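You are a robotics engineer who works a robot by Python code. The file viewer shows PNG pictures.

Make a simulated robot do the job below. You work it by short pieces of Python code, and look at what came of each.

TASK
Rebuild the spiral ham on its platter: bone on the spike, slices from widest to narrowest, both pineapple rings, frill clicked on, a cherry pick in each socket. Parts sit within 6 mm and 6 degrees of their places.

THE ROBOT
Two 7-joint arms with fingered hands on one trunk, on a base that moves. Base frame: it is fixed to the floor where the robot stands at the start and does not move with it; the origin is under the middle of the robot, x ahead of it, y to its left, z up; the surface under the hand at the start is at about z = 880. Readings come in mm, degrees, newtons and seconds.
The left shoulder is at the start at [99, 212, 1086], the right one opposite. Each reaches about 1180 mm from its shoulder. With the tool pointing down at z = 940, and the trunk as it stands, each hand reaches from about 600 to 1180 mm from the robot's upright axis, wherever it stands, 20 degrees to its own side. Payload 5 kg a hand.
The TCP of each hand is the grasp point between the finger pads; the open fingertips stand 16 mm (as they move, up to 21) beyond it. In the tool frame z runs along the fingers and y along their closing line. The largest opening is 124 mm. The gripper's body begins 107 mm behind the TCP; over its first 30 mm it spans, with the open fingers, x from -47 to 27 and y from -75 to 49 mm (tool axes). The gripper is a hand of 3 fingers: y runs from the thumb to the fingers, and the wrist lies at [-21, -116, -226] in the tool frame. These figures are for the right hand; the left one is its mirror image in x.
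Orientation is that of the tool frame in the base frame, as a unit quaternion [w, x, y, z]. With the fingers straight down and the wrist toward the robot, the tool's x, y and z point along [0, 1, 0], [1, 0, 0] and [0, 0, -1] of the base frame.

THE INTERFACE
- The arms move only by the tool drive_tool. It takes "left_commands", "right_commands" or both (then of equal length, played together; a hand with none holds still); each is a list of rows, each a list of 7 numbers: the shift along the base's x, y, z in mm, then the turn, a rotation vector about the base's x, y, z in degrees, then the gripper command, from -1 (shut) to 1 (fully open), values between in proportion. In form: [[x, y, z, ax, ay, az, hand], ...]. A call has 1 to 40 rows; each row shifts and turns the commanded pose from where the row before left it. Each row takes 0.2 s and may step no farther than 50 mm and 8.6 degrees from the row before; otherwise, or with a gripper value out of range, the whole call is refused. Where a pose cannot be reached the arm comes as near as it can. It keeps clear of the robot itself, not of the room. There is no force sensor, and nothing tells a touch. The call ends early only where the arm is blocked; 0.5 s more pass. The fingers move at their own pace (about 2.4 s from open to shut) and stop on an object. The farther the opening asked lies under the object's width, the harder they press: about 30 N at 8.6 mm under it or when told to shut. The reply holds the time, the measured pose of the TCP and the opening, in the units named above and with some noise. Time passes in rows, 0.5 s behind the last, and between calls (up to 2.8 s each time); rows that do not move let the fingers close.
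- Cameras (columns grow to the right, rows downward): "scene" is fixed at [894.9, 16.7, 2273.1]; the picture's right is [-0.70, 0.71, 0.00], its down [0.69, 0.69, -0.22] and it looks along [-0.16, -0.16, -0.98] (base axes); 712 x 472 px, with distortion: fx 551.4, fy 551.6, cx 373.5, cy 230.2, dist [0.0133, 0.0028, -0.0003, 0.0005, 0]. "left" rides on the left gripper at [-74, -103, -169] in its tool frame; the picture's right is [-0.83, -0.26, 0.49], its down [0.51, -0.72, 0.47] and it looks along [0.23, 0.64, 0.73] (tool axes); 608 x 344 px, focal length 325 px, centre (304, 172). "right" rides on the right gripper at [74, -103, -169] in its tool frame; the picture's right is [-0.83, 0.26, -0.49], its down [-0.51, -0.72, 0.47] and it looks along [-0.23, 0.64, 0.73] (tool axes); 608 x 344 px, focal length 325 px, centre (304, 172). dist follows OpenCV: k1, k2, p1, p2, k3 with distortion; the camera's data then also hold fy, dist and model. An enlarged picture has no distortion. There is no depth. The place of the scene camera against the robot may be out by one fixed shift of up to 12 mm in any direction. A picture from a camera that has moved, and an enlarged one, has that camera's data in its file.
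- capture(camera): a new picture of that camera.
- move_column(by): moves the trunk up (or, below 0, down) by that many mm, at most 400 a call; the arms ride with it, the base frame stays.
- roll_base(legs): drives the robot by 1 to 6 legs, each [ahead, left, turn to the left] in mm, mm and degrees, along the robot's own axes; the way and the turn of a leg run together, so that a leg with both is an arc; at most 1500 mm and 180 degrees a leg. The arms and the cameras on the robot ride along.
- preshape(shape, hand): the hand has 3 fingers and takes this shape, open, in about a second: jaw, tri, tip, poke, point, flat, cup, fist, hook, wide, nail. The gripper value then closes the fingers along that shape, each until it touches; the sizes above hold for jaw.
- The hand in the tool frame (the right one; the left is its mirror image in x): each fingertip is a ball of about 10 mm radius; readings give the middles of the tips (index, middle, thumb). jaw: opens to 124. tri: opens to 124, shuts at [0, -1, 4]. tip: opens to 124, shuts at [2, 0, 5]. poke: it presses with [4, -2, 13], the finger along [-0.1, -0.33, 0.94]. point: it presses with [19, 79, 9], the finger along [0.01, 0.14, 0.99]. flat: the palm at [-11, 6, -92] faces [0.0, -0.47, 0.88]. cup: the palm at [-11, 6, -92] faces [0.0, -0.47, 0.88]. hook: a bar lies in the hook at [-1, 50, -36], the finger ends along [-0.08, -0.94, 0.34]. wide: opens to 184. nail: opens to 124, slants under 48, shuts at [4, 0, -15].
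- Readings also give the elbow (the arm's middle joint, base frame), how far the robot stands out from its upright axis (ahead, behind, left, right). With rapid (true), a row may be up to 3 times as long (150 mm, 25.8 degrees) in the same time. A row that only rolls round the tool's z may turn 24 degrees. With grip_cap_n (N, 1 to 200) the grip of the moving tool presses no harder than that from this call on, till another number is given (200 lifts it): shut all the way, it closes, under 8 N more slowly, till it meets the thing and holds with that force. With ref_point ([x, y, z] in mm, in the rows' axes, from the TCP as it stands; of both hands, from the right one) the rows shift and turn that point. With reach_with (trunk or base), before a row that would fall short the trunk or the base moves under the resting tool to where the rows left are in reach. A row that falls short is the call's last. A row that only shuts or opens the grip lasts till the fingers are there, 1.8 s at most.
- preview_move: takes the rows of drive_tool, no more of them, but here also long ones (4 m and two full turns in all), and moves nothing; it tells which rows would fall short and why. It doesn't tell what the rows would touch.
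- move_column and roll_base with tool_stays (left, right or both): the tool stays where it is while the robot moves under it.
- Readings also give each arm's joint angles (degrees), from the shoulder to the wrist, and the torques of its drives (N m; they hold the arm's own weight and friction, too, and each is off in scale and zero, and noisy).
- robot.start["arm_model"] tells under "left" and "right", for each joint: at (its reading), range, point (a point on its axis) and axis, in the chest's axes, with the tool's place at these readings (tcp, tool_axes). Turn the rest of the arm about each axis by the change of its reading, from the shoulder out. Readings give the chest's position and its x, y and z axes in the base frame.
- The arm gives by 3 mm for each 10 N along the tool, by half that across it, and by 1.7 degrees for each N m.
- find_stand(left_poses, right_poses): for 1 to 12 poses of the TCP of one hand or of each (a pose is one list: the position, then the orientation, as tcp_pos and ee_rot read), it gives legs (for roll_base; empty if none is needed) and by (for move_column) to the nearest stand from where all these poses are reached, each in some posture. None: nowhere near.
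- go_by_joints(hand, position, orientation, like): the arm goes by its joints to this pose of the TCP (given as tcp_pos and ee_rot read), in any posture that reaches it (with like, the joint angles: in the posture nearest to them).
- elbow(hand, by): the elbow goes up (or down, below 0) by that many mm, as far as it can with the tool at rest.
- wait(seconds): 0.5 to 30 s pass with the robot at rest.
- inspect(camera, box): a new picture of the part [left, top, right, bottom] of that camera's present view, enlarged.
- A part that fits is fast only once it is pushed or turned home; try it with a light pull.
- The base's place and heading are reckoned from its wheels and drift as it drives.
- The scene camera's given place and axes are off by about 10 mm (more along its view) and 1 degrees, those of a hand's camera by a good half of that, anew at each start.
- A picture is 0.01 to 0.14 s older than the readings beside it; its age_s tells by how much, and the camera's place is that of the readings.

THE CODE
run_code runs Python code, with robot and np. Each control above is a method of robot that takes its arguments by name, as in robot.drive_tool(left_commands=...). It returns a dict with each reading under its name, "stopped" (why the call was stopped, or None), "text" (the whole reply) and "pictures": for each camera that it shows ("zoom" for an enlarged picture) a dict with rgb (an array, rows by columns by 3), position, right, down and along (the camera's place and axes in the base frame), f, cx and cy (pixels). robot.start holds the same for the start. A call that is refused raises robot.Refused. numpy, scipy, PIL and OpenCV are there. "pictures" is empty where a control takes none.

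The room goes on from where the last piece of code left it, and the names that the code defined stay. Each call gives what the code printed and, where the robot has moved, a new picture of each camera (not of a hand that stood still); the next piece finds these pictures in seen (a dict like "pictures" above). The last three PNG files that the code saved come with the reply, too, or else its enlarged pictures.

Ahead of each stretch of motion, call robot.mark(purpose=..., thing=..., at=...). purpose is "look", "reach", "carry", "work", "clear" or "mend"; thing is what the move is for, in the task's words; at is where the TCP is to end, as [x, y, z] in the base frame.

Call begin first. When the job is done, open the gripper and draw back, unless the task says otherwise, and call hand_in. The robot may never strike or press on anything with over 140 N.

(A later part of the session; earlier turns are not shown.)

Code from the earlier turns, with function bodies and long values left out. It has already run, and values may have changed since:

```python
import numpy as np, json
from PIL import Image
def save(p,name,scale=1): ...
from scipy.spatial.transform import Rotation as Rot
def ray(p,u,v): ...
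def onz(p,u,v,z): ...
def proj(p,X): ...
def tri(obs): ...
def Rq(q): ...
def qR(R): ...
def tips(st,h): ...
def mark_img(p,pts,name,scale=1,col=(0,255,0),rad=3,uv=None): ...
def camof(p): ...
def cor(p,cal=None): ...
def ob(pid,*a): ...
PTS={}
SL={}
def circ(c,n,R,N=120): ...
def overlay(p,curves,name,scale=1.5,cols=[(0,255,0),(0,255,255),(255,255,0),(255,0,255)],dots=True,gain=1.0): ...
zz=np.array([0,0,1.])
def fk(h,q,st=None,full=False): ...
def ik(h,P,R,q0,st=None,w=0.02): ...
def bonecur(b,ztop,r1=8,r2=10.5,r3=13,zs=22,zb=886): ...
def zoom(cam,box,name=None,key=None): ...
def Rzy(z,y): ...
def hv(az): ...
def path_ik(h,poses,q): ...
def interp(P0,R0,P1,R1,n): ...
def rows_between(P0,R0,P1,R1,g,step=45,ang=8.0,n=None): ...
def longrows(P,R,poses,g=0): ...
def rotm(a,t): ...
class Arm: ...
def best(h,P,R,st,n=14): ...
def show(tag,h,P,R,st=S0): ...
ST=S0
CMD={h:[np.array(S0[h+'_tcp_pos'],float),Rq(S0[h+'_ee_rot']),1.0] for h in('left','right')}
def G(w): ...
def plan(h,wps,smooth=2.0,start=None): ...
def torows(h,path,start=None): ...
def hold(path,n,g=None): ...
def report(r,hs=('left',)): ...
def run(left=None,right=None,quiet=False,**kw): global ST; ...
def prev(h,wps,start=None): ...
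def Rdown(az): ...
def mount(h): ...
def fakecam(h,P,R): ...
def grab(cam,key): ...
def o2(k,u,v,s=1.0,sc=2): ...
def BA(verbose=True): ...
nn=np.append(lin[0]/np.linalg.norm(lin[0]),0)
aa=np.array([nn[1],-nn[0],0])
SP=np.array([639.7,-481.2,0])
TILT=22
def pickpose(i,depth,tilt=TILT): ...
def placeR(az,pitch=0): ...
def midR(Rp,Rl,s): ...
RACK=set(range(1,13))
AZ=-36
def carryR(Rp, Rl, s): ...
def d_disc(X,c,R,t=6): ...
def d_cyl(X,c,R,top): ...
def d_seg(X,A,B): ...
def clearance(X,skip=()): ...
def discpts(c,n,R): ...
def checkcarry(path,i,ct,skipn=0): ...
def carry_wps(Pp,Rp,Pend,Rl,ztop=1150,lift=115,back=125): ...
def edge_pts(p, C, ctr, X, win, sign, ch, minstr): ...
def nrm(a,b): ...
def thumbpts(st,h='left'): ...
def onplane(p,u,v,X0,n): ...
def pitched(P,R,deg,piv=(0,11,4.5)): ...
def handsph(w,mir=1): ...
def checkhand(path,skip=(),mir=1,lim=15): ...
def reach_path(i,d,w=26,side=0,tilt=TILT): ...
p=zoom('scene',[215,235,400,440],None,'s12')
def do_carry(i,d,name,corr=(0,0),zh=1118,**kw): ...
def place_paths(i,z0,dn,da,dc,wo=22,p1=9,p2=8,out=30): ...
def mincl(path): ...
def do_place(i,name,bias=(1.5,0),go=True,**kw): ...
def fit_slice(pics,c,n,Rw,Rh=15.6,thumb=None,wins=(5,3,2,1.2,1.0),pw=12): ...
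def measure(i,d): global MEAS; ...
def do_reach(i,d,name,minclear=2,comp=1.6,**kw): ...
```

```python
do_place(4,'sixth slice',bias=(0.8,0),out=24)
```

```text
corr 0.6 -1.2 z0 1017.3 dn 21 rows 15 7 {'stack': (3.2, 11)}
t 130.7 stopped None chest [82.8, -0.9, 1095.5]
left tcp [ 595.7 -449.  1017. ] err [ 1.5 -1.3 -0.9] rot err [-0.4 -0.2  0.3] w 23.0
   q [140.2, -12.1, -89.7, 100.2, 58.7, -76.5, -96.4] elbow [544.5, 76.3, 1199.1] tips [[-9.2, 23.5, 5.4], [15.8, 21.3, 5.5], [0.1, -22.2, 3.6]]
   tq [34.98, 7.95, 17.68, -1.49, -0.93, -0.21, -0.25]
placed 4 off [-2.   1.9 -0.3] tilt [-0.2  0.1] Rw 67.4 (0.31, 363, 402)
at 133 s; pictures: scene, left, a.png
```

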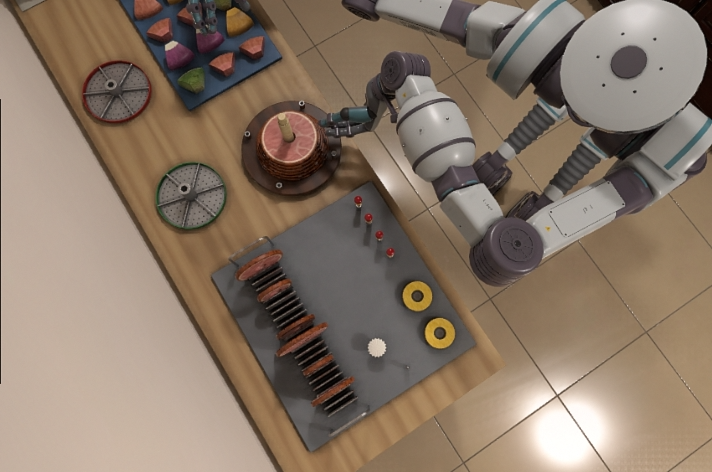

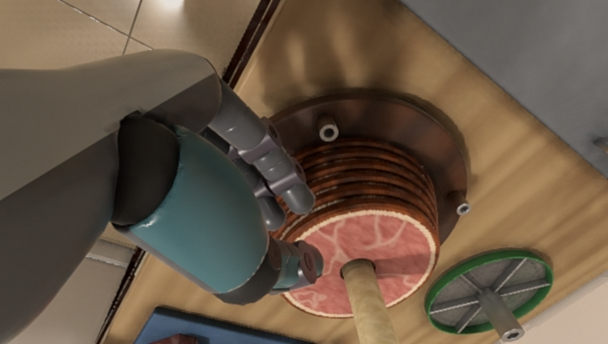

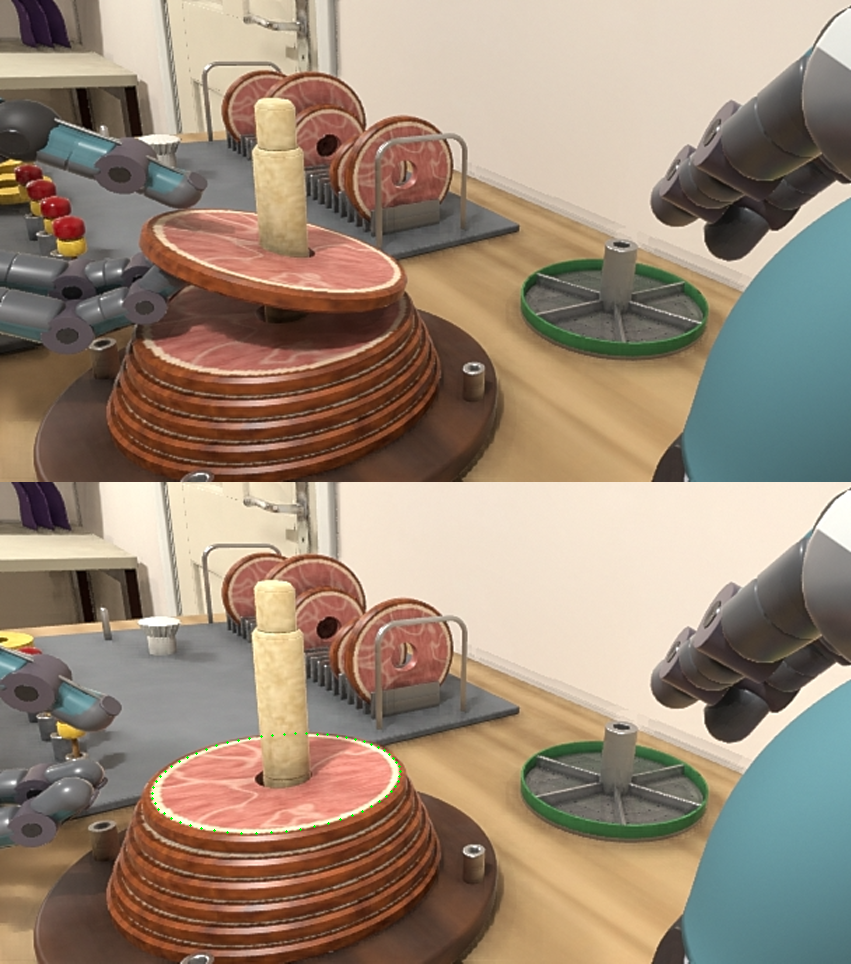

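```python
do_reach(7,10,'seventh slice',w=23,comp=.8)
assert 1.5<ST['left_gripper_width']<10
do_carry(7,10,'seventh slice',corr=(3.5,1.0),zh=1114,lift=95,back=100,ztop=1128)
measure(7,10)
```

```text
rows 22 clear {'sl6': (3.9, 21), 'sl7': (4.8, 21)}
every row is in reach
t 139.3 stopped None chest [82.3, -0.5, 1098.8]
left tcp [ 937.3  -93.7 1005.7] err [-2.3  1.3 -1.5] rot err [0.2 0.4 0.1] w 3.4
   q [125.8, 14.1, -69.2, 59.1, 101.9, -72.4, -67.7] elbow [567.7, 294.9, 1099.4] tips [[-2.6, 10.0, 5.6], [15.2, 11.0, 3.6], [3.2, -13.8, 3.3]]
   tq [54.88, 0.92, 16.51, 4.53, 1.15, 0.98, 0.1]
rows 30 {'sl6': (24, 0), 'bone': (20, 29)} {} every row is in reach
t 145.6 stopped None chest [82.3, -0.5, 1098.8]
left tcp [ 595.4 -448.3 1114.6] err [-1.1  0.3  0.6] rot err [-0.1 -0.3  0.5] w 2.7
   q [148.1, -10.6, -87.7, 101.3, 57.4, -74.9, -94.1] elbow [527.9, 89.2, 1258.6] tips [[-5.8, 9.4, 5.0], [15.2, 11.0, 3.6], [1.9, -14.7, 2.5]]
   tq [34.47, 10.73, 19.45, -4.78, -1.6, -0.2, -0.29]
scene+left [ 635.4 -486.3 1119.8] Rw 62.5 (exp 61.6) Rh 15.7 (0.23, 295, 321) droop -0.1 roll -0.6 in tool [ 7.7 -4.9 54.7] off along -0.5 across -6.6
scene+right [ 635.6 -485.8 1121.1] Rw 62.4 (exp 61.6) Rh 15.7 (0.2, 353, 368) droop 0.2 roll -0.3 in tool [ 7.1 -6.2 54.5] off along -0.6 across -6.1
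at 146 s; pictures: scene, left, c.png, a.png, b.png
```

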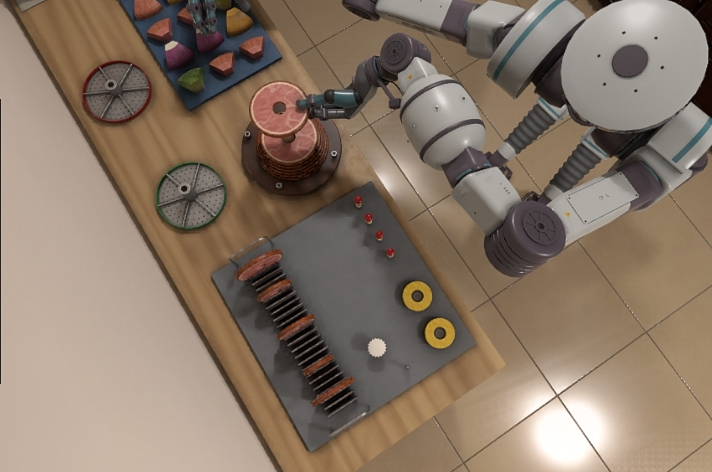

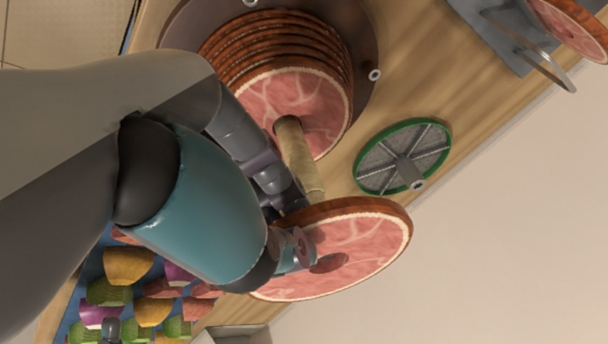

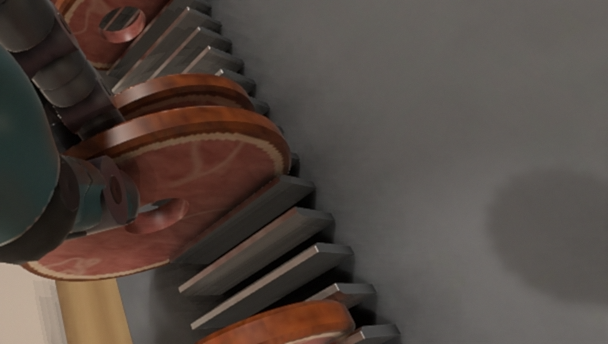

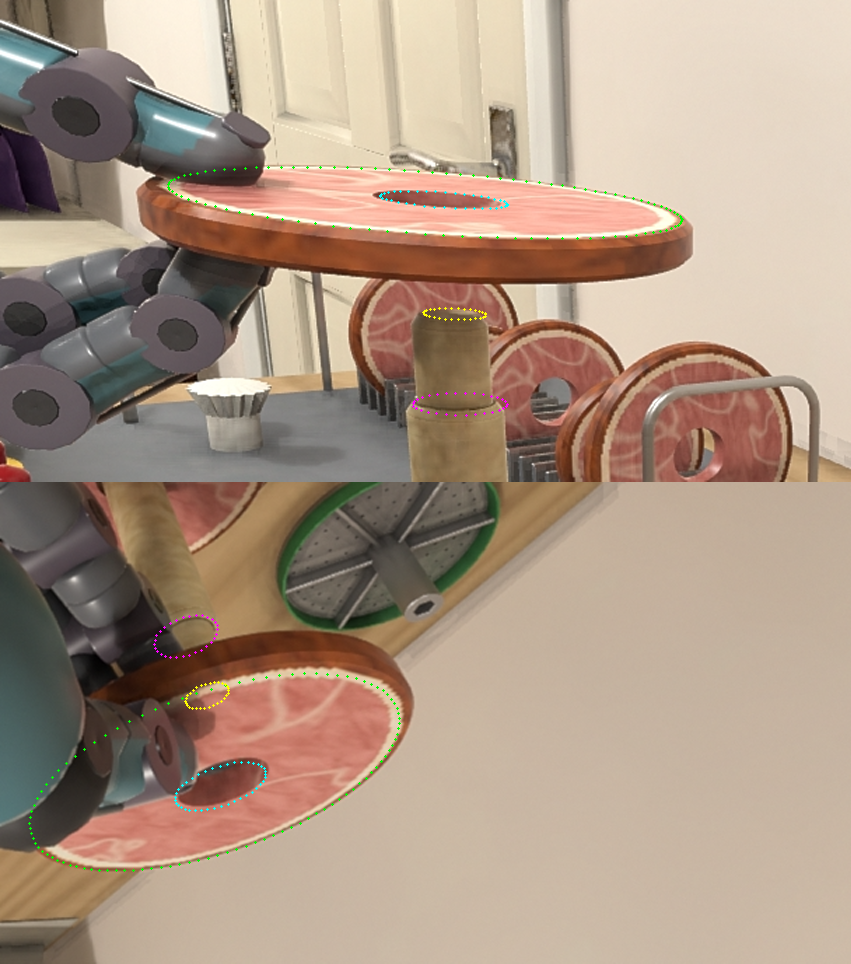

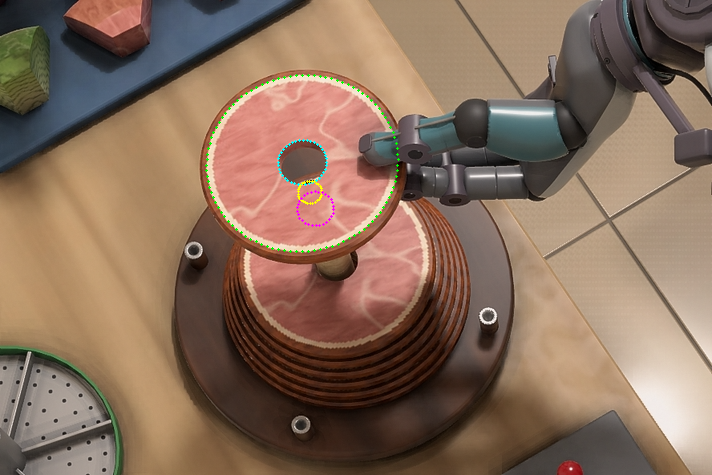

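```python
do_place(7,'seventh slice',bias=(-0.3,0),out=22)
```

```text
corr 0.3 6.1 z0 1028.3 dn 21 rows 15 7 {'stack': (3.4, 11)}
t 149.2 stopped None chest [83.1, -0.4, 1097.7]
left tcp [ 599.7 -442.7 1030.4] err [-0.4  1.   1.5] rot err [-0.2 -0.4  0.1] w 24.2
   q [140.9, -11.2, -89.1, 100.2, 59.8, -76.4, -97.6] elbow [545.6, 84.4, 1207.7] tips [[-8.6, 22.9, 5.6], [15.6, 20.6, 4.7], [-0.6, -21.8, 2.9]]
   tq [35.35, 6.42, 17.45, -2.75, -1.14, -0.14, -0.08]
placed 7 off [-2.6  0.5 -0.4] tilt [-0.2  0. ] Rw 62.4 (0.33, 361, 394)
at 151 s; pictures: scene, left, a.png
```

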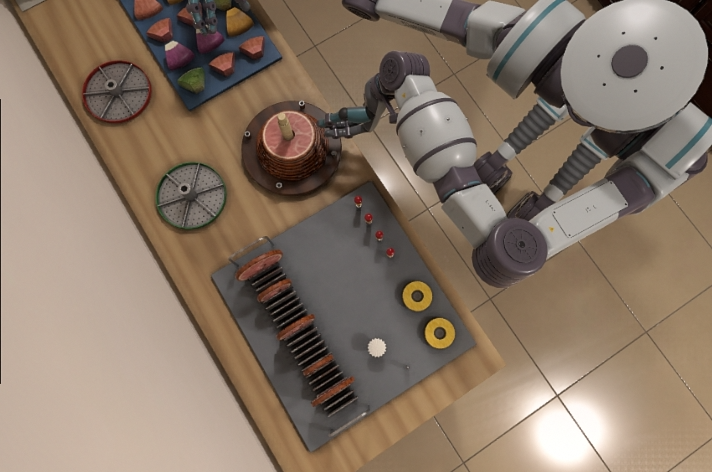

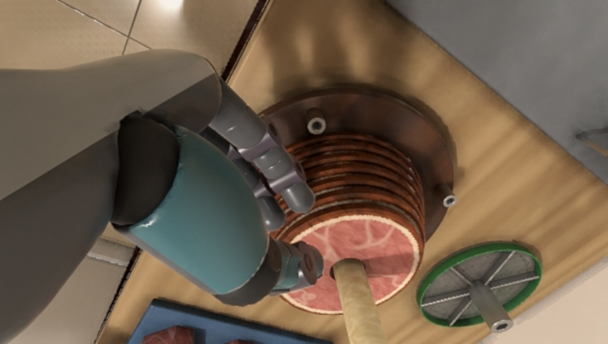

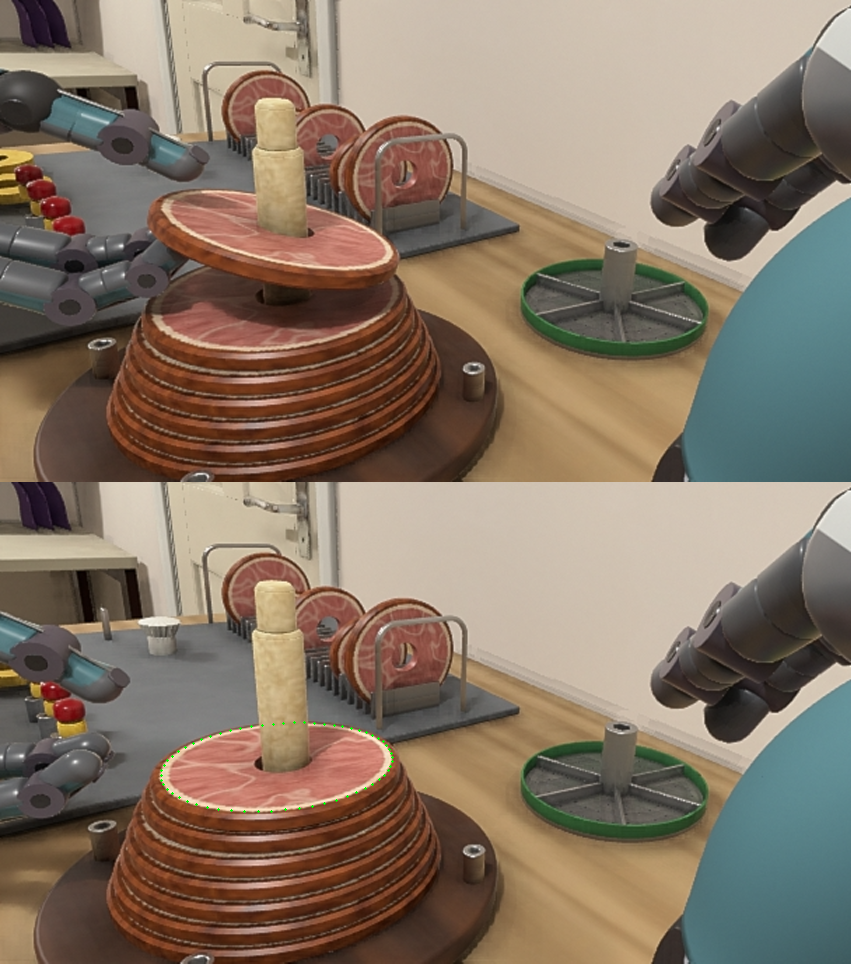

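```python
pr=zoom('right',[160,115,235,175],None,'rh');ps=zoom('scene',[222,230,302,300],None,'sh')
def hcurve(A,B,z):
    A=A.copy();B=B.copy();A2=A.copy();B2=B.copy();A2[2]=B2[2]=z
    t=np.linspace(0,1,25)[:,None];return np.vstack([A+(A2-A)*t,A2+(B2-A2)*t,B2+(B-B2)*t])
cur=[hcurve(PTS['hR1'],PTS['hR2'],1000),np.vstack([circ(SL[1]['c']+nn*d,nn,SL[1]['R']-2,70) for d in(-5.5,5.5)]),circ(SL[1]['c']-nn*5.5,nn,15.6,30)]
overlay(pr,cur,'a.png',2);overlay(ps,cur,'b.png',1.6)
print((SL[1]['c']-PTS['hR1'])@nn,(SL[1]['c']-PTS['hR2'])@nn,SL[1]['c']@aa,PTS['hR1']@aa,PTS['hR2']@aa)
for tilt in(5,12,22):
  for lean in(0,8,14):
    out=[]
    for d in(4,6,8,10):
        Pp,Rp=pickpose(1,d,tilt);Rq_=Rot.from_rotvec(-aa*np.radians(lean)).as_matrix()@Rp
        cc=checkhand([(Pp+nn*1.5,Rq_,G(20))],lim=30);out.append((d,cc.get('hR1',[0])[0],cc['sl1'][0]))
    print(tilt,lean,Rq_[:,2]@nn,out,prev('left',[(CMD['left'][0]+zz*150,CMD['left'][1]),(Pp+zz*50,Rq_),(Pp,Rq_)])[:60])
```

```text
38.55480812023281 36.261814827111735 955.4811731878859 1007.1916799794822 907.8870291374928
5 0 1.4298229598478437e-18 [(4, 2.8, 2.0), (6, 0.8, 2.0), (8, -1.1, 2.0), (10, -3.1, 2.0)] left hand would fall short: row 2, 3 (row 2: joint 2 at its 
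5 8 -0.13864350529340438 [(4, 3.7, 2.2), (6, 3.7, 2.2), (8, 4.0, 2.2), (10, 2.0, 2.2)] left hand would fall short: row 2, 3 (row 2: the arm is stre
5 14 -0.24100130974869372 [(4, 3.6, 2.2), (6, 3.1, 2.2), (8, 2.9, 2.2), (10, 3.1, 2.2)] left hand would fall short: row 2 (row 2: the arm is stretch
12 0 4.60665823252963e-19 [(4, 0.5, 2.0), (6, -1.4, 2.0), (8, -3.3, 2.0), (10, -5.2, 2.0)] every row is in reach
12 8 -0.1361318347907717 [(4, 3.4, 2.0), (6, 3.7, 2.0), (8, 1.8, 2.0), (10, -0.1, 2.0)] every row is in reach
12 14 -0.23663532174578913 [(4, 2.8, 1.7), (6, 2.6, 1.7), (8, 2.8, 1.7), (10, 3.3, 1.7)] every row is in reach
22 0 5.44834786254997e-18 [(4, -4.2, 2.0), (6, -6.1, 2.0), (8, -7.8, 2.0), (10, -9.6, 2.0)] every row is in reach
22 8 -0.12903905220016612 [(4, 0.8, 1.6), (6, -1.0, 1.6), (8, -2.8, 1.6), (10, -4.5, 1.6)] every row is in reach
22 14 -0.2243060756662038 [(4, 2.4, 1.0), (6, 2.8, 1.0), (8, 1.0, 1.0), (10, -0.7, 1.0)] every row is in reach
at 151 s; pictures: scene, a.png, b.png
```

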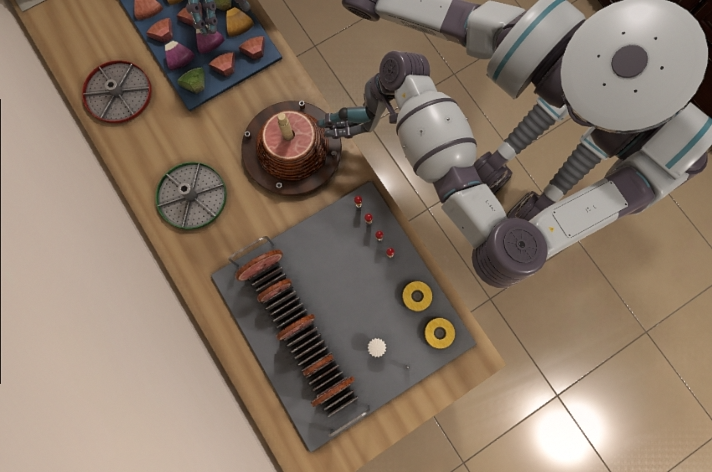

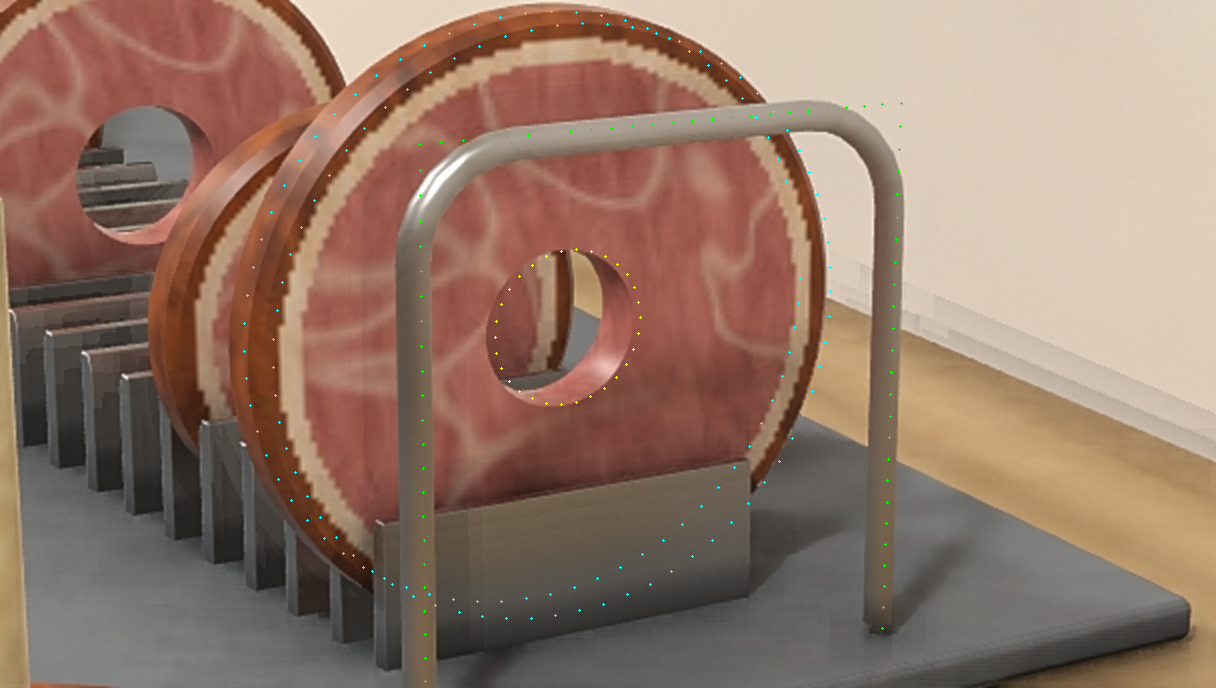

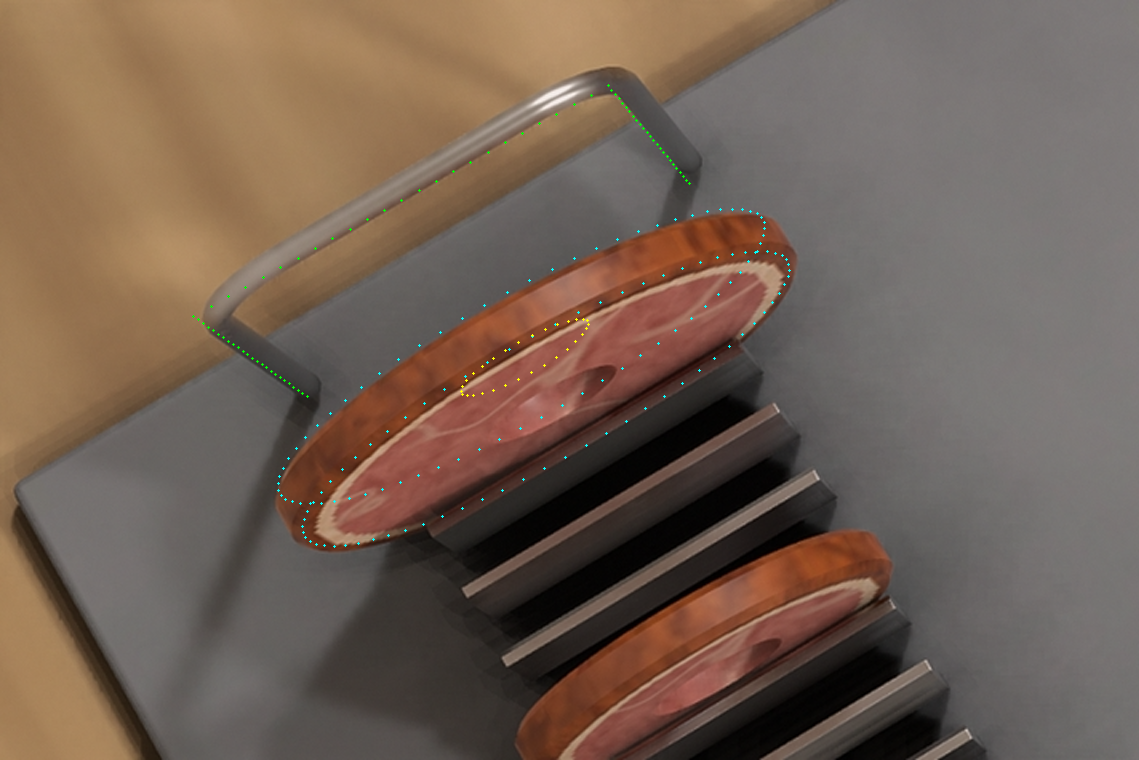

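```python
for k in('hR1','hR2'): PTS[k]=PTS[k]-nn*2.3
SL[1]['c']=SL[1]['c']+nn*.7
def reach_path(i,d,w=26,side=0,tilt=TILT,lean=0):
    Pp,Rp=pickpose(i,d,tilt);Pp=Pp+nn*side+[1.0,0,-0.5]
    P0_,R0_,_=CMD['left'];Ppre=Pp-Rp[:,2]*(d+32)
    Rp=Rot.from_rotvec(-aa*np.radians(lean)).as_matrix()@Rp
    top=max([SL[j]['c'][2]+SL[j]['R'] for j in RACK]+[1003 if i<4 or i>9 else 0])
    Pa_=P0_+zz*max(25,1010-P0_[2])-hv(AZ)*6
    Pb_=Ppre-aa*45;Pb_[2]=max(Ppre[2]+15,top+25)
    Pm=Pa_+(Pb_-Pa_)*.4;Pm[2]=max(Pb_[2],Pa_[2]+10);Pm=Pm-aa*15
    wps=[(Pa_,R0_,G(w),30),(Pm,midR(R0_,Rp,.42),G(w),44,7.8),(Pb_,midR(R0_,Rp,.96),G(w),44,7.8),(Ppre,Rp,G(w),26),(Pp,Rp,G(w),14)]
    return plan('left',wps,smooth=2),Pp,Rp,wps
do_reach(1,7,'eighth slice',w=22,side=1.0,tilt=14,lean=7,comp=.8)
p=zoom('right',[150,90,250,170]);save(p,'a.png',1.5)
```

```text
rows 23 clear {'sl1': (3.2, 22), 'hR1': (1.4, 22)}
every row is in reach
Traceback (most recent call last):
  File "code54", line 14, in <module>
    do_reach(1,7,'eighth slice',w=22,side=1.0,tilt=14,lean=7,comp=.8)
    ~~~~~~~~^^^^^^^^^^^^^^^^^^^^^^^^^^^^^^^^^^^^^^^^^^^^^^^^^^^^^^^^^
  File "code45", line 5, in do_reach
    assert pv.startswith('every') and min([v[0] for v in cc.values()]+[99])>minclear
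           ^^^^^^^^^^^^^^^^^^^^^^^^^^^^^^^^^^^^^^^^^^^^^^^^^^^^^^^^^^^^^^^^^^^^^^^^^
AssertionError
at 151 s; pictures: scene
```

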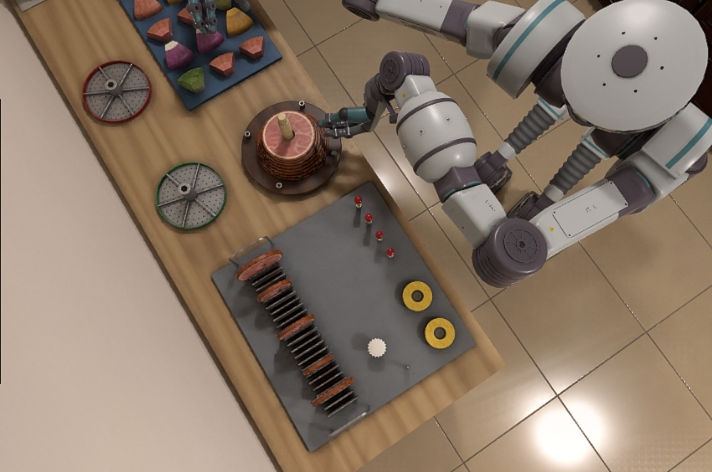

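```python
do_reach(1,5.5,'eighth slice',w=22,side=1.0,tilt=14,lean=9,comp=.8)
p=zoom('right',[150,90,250,170]);save(p,'a.png',1.5)
```

```text
rows 23 clear {'sl1': (3.1, 22), 'hR1': (4.1, 22)}
every row is in reach
t 157.4 stopped None chest [83.6, 0.3, 1098.4]
left tcp [ 898.  -295.2 1006.2] err [-0.4  0.7  0.3] rot err [0.3 0.1 0.2] w 4.8
   q [131.0, -3.9, -79.8, 41.9, 119.2, -65.6, -65.7] elbow [571.6, 144.2, 1135.6] tips [[-7.9, 10.6, 4.3], [14.5, 11.6, 4.4], [-0.8, -14.7, 2.2]]
   tq [53.02, 1.97, 13.51, 2.96, 1.51, 0.8, 0.21]
at 157 s; pictures: scene, left, c.png, a.png
```

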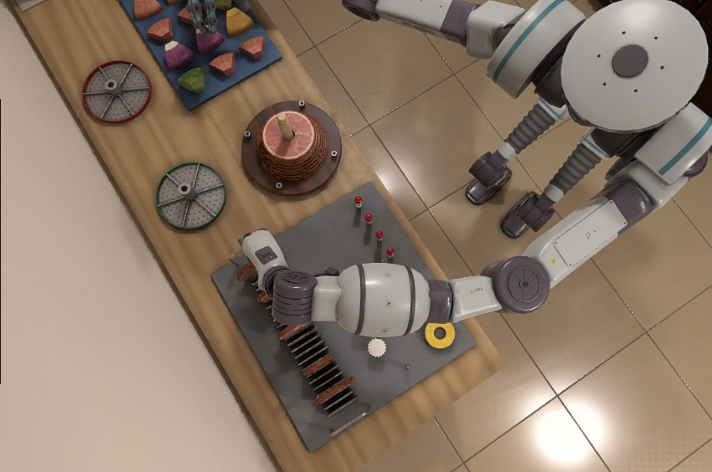

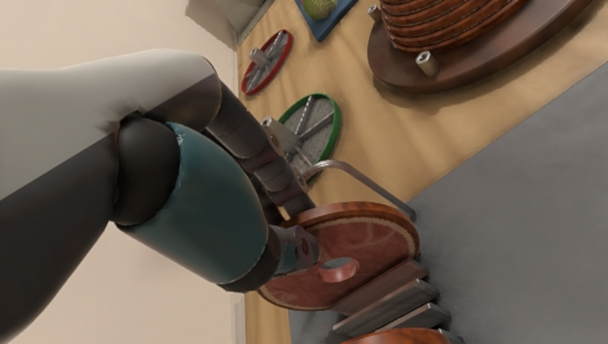

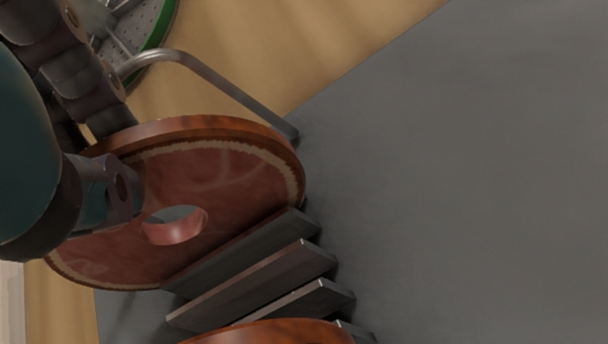

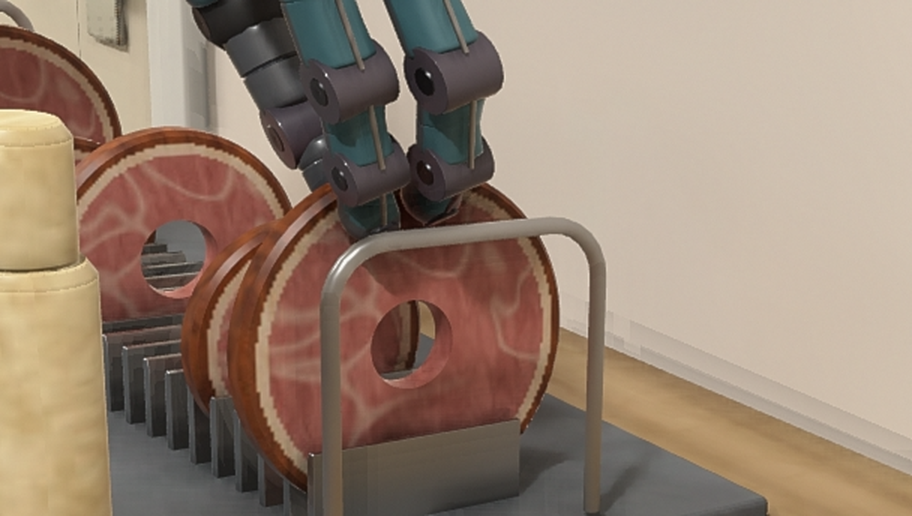

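```python
import inspect as _i
def measure(i,d,droops=(-8,-4,0,4,8)):
    global MEAS
    h=hv(AZ);lat=np.cross(zz,h)
    pr=zoom('right',[20,30,230,150],None,'rm');pl=zoom('left',[230,130,608,344],None,'lm');ps=zoom('scene',[235,70,345,160],None,'sm')
    Pt=np.array(ST['left_tcp_pos']);Rt=Rq(ST['left_ee_rot']);L=SL[i]['R']-d-1;best=None
    for droop in droops:
      for dx in(-1,5):
        c0=Pt+Rt@np.array([dx,-6+L*np.sin(np.radians(droop)),L]);n0=Rt@np.array([0,-np.cos(np.radians(droop)),np.sin(np.radians(droop))])
        F=fit_slice([ps,pl],c0,n0,SL[i]['R']-4.2,15.6,thumb=thumbpts(ST))
        if best is None or F[4][1]>best[4][1]:best=F
    for tag in('scene+left','scene+right'):
        if tag=='scene+right': best=fit_slice([ps,pr],best[0]+[0,.5,1.2],best[1],best[2],15.6,thumb=thumbpts(ST),wins=(2,1.2,1,.8))
        c,n,Rw,Rh,q=best
        mid=c-n*5.5;off=mid-SP
        print(tag,c,'Rw %.1f (exp %.1f) Rh %.1f'%(Rw,SL[i]['R']-4.2,Rh),q,'droop %.1f roll %.1f'%(np.degrees(np.arcsin(n@h)),np.degrees(np.arcsin(n@lat))),'in tool',Rt.T@(c-Pt),'off along %.1f across %.1f'%(off@h,off@lat))
    cur=[circ(c,n,Rw,100),circ(c,n,Rh,40),circ(SP+zz*1088,zz,8,30),circ(SP+zz*1061,zz,12.5,30)]
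    a=overlay(pr,cur,None,1.4);b=overlay(pl,cur,None,1.4);Image.fromarray(np.vstack([a,b])).save('a.png');overlay(ps,cur,'b.png',1.0)
    MEAS=dict(c=c,n=n,along=off@h,across=off@lat)
do_carry(1,5.5,'eighth slice',corr=(2.5,1.5),zh=1113,lift=105,back=100,ztop=1128)
measure(1,5.5)
```

```text
rows 31 {'bone': (19, 30), 'hR1': (14, 4)} {} every row is in reach
t 164.1 stopped None chest [84.1, -0.4, 1097.1]
left tcp [ 595.9 -447.9 1114.1] err [ 0.1 -0.4  1.1] rot err [-0.1 -0.   0.2] w 3.5
   q [150.5, -10.4, -89.2, 101.4, 59.1, -72.7, -92.9] elbow [521.2, 90.7, 1279.2] tips [[-7.9, 10.6, 4.3], [15.1, 9.7, 4.7], [-0.8, -14.2, 4.1]]
   tq [34.71, 12.52, 19.03, -4.95, -1.13, 0.02, -0.2]
scene+left [ 639.2 -483.2 1120.7] Rw 57.6 (exp 57.6) Rh 15.8 (0.22, 279, 304) droop -3.1 roll 1.4 in tool [ 3.3 -6.5 55.8] off along 1.1 across -2.1
scene+right [ 639.5 -482.6 1122.3] Rw 57.6 (exp 57.6) Rh 15.8 (0.21, 289, 306) droop -2.7 roll 1.5 in tool [ 2.6 -8.2 55.7] off along 0.9 across -1.3
at 164 s; pictures: scene, left, a.png, b.png
```

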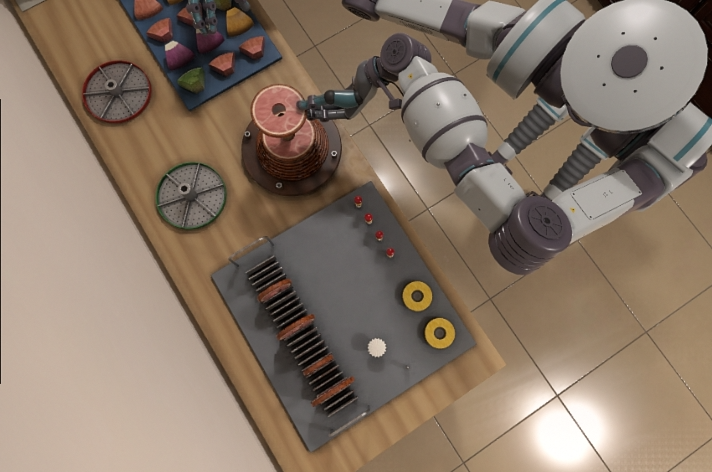

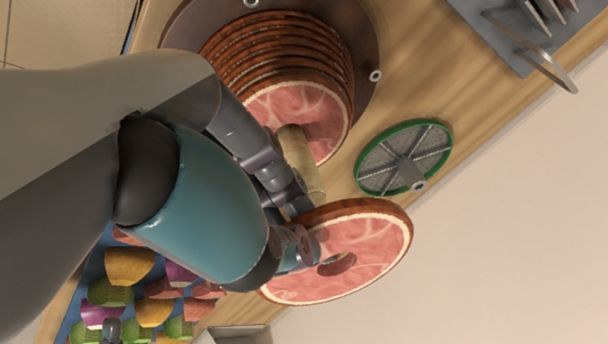

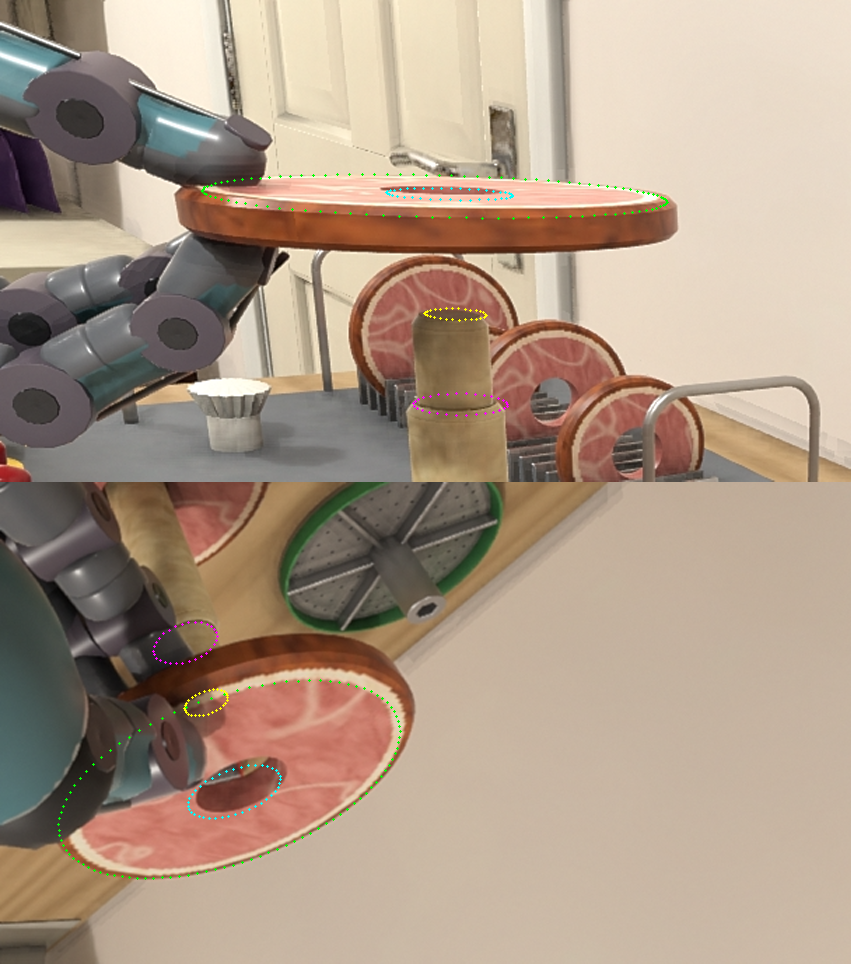

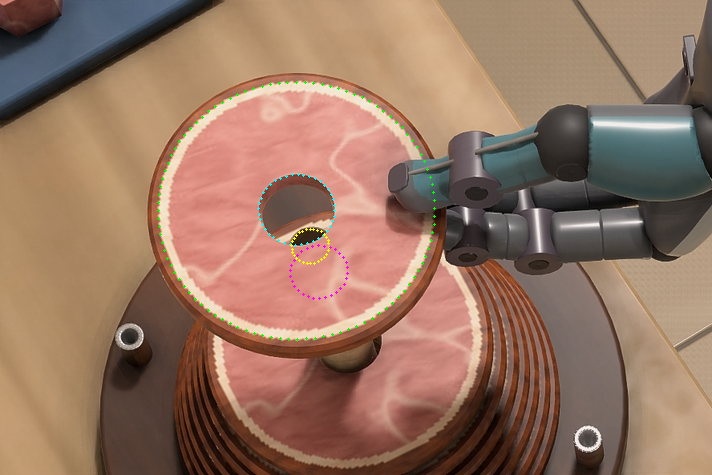

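```python
def place_paths(i,z0,dn,da,dc,wo=22,p1=8,p2=5,out=20,pre=0):
    h=hv(AZ);lat=np.cross(zz,h);Pc,Rc,_=CMD['left']
    piv=Rq(ST['left_ee_rot']).T@(MEAS['c']-MEAS['n']*5.5-np.array(ST['left_tcp_pos']))
    Pa=Pc+h*da+lat*dc
    Pl,Rl_=pitched(np.array([Pa[0],Pa[1],z0]),Rc,pre,piv)
    zm=max(z0+8,1075);Pm,Rm=pitched(np.array([Pa[0],Pa[1],zm]),Rc,pre*.5,piv)
    A=plan('left',[(Pa-zz*5,Rc,-1,4),(Pm,Rm,-1,12),(Pl,Rl_,-1,10,2.5)],smooth=1.3)
    P2,R2=pitched(Pl,Rl_,p1);P2=P2-h*3
    A+=plan('left',[(P2,R2,G(wo),5,2.7)],smooth=1,start=A[-1])
    P3,R3=pitched(P2,R2,p2);P3=P3-h*out-zz*dn;P4=P3-h*22
    B=plan('left',[(P3,R3,G(wo),8,3),(P4,R3,G(wo),12)],smooth=1,start=A[-1])
    return A,B
do_place(1,'eighth slice',bias=(-0.3,-0.4),pre=10,out=18)
```

```text
corr -1.2 0.9 z0 1021.3 dn 18 rows 14 6 {'stack': (3.1, 16)}
t 167.9 stopped None chest [84.1, -0.3, 1097.1]
left tcp [ 593.7 -444.8 1031.6] err [-0.9  0.6  0.3] rot err [-0.1 -0.5  0.3] w 23.7
   q [145.4, -12.4, -89.1, 95.5, 73.7, -75.3, -102.6] elbow [532.7, 73.7, 1236.3] tips [[-8.7, 20.7, 5.2], [15.9, 20.1, 4.0], [-0.1, -22.0, 2.2]]
   tq [34.0, 8.83, 16.79, -3.6, -0.79, -0.02, -0.18]
placed 1 off [-1.7  0.9 -0.4] tilt [-0.2  0. ] Rw 57.2 (0.3, 359, 397)
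at 170 s; pictures: scene, left, a.png
```

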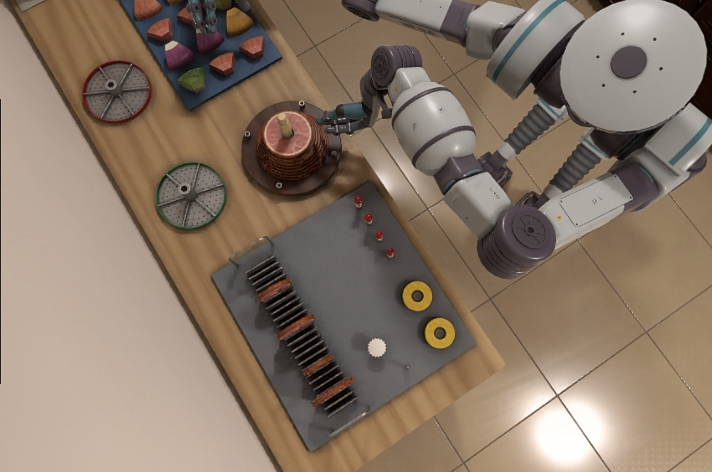

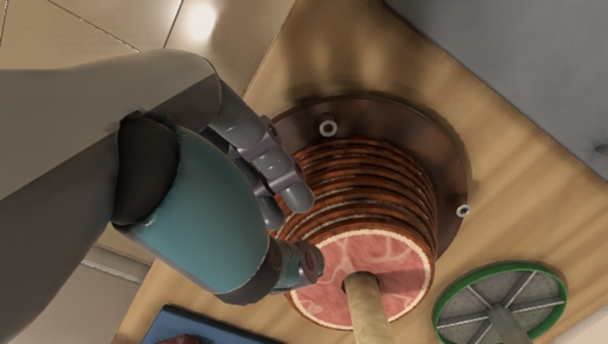

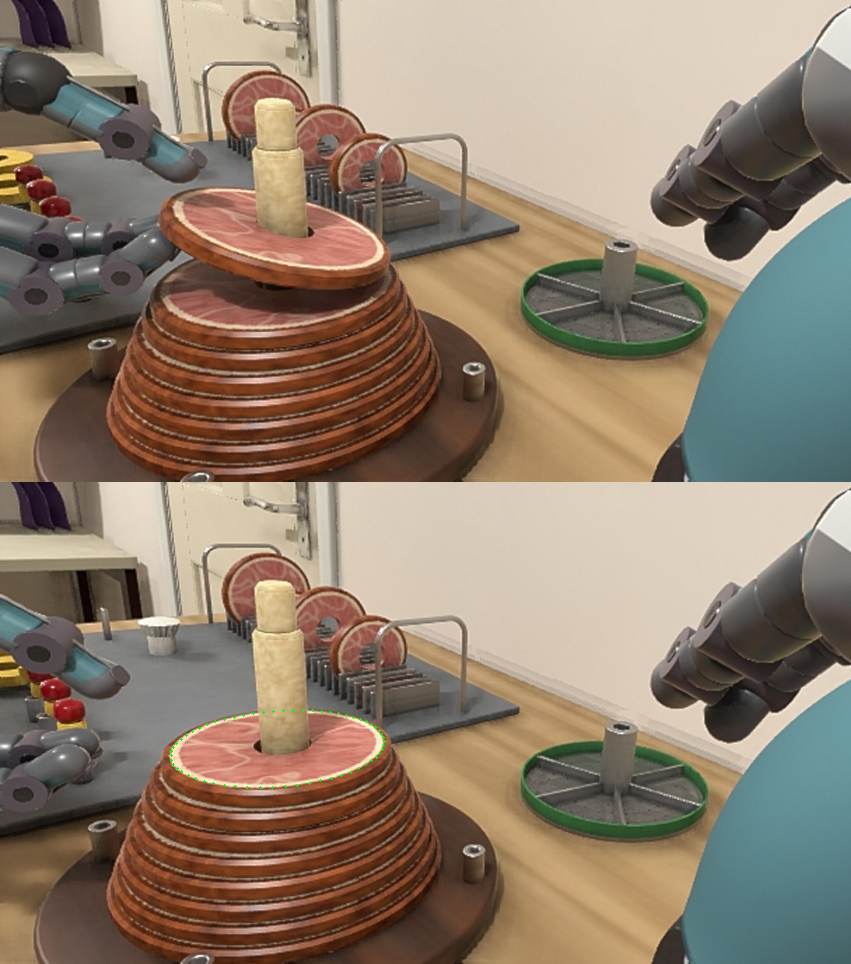

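```python
do_reach(11,7,'ninth slice',w=26,comp=.6)
assert 1.5<ST['left_gripper_width']<10
do_carry(11,7,'ninth slice',corr=(3,1.5),zh=1112,lift=90,back=90,ztop=1126)
measure(11,7,droops=(-4,0,4))
```

```text
rows 22 clear {'sl11': (6.3, 21)}
every row is in reach
t 175.7 stopped None chest [81.9, -0.1, 1096.9]
left tcp [973.8  37.4 991.6] err [-0.7  0.   1. ] rot err [0.4 0.4 0. ] w 5.9
   q [127.5, 21.9, -73.5, 54.5, 110.7, -74.7, -79.7] elbow [558.5, 357.7, 1104.7] tips [[-8.0, 12.4, 5.4], [15.9, 12.4, 5.1], [0.0, -13.3, 3.2]]
   tq [52.6, 0.71, 16.53, 3.49, 1.35, 0.67, 0.11]
rows 31 {'bone': (18, 30)} {} every row is in reach
t 182.2 stopped None chest [83.2, 0.7, 1097.9]
left tcp [ 602.1 -451.2 1112.6] err [-0.2  1.   0.6] rot err [-0.5 -0.2  0.1] w 5.9
   q [149.3, -10.4, -89.0, 100.7, 58.0, -72.6, -93.5] elbow [524.0, 91.5, 1268.2] tips [[-5.2, 11.8, 3.9], [15.1, 11.3, 5.3], [0.2, -12.7, 2.9]]
   tq [34.21, 10.29, 18.57, -3.39, -1.44, -0.2, -0.18]
scene+left [ 639.2 -481.8 1115.5] Rw 51.9 (exp 51.6) Rh 15.8 (0.21, 277, 293) droop 0.4 roll 3.1 in tool [ 3.1 -2.5 48.1] off along -0.1 across -1.1
scene+right [ 639.6 -481.  1117.5] Rw 52.0 (exp 51.6) Rh 15.8 (0.21, 268, 284) droop 1.0 roll 2.6 in tool [ 2.2 -4.5 47.9] off along -0.3 across -0.1
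at 182 s; pictures: scene, left, c.png, a.png, b.png
```

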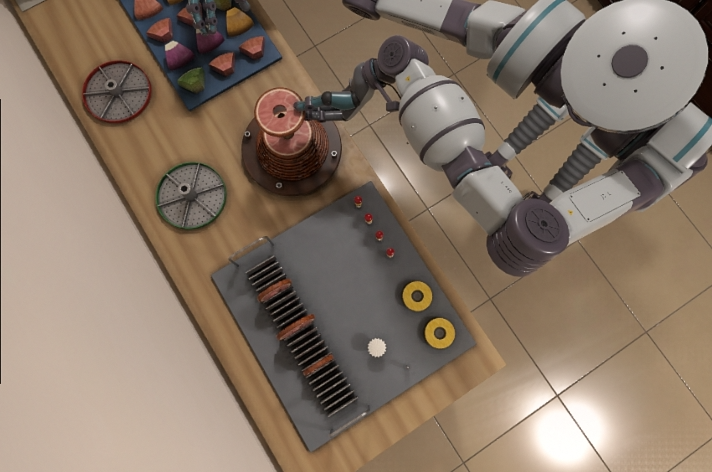

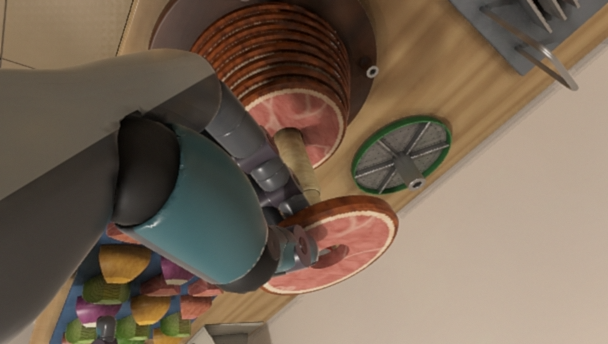

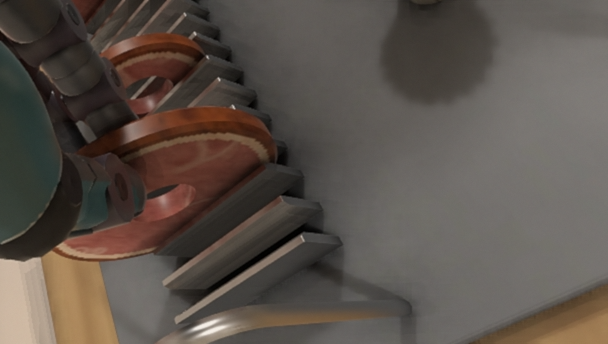

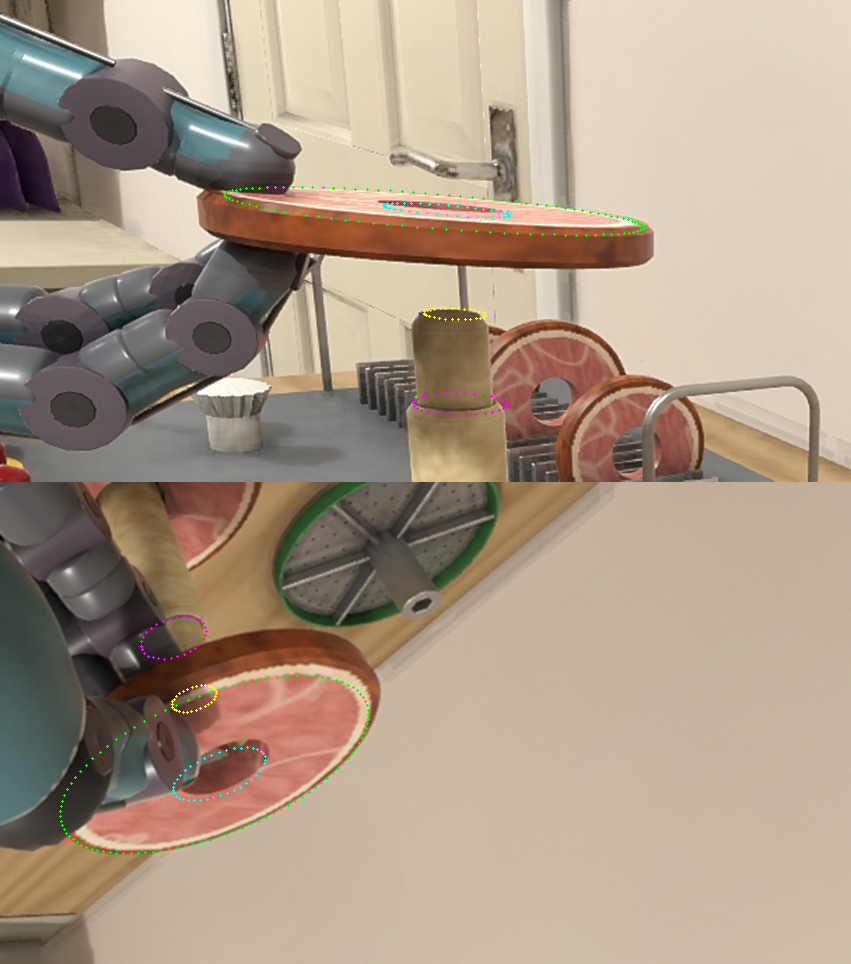

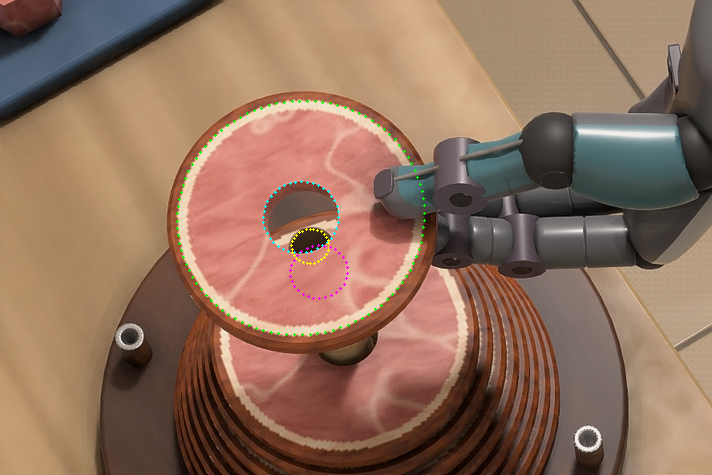

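```python
do_place(11,'ninth slice',bias=(-0.3,-0.4),pre=6,p1=10,out=18)
```

```text
corr -0.0 -0.3 z0 1038.3 dn 18 rows 14 6 {'bone': (14.5, 13), 'stack': (2.5, 17)}
t 185.5 stopped None chest [82.9, 0.6, 1098.3]
left tcp [ 600.7 -450.3 1043.4] err [-0.9  1.7 -0.3] rot err [-0.6 -0.2  0.1] w 25.6
   q [145.6, -12.4, -89.1, 94.9, 72.1, -74.3, -102.4] elbow [530.2, 76.1, 1242.7] tips [[-8.0, 22.3, 4.5], [15.8, 20.8, 5.2], [0.6, -22.5, 2.4]]
   tq [36.34, 9.2, 17.5, -4.34, -0.98, -0.12, -0.22]
placed 11 off [-1.9  1.1 -0.3] tilt [-0.3  0. ] Rw 51.7 (0.31, 341, 396)
at 187 s; pictures: scene, left, a.png
```

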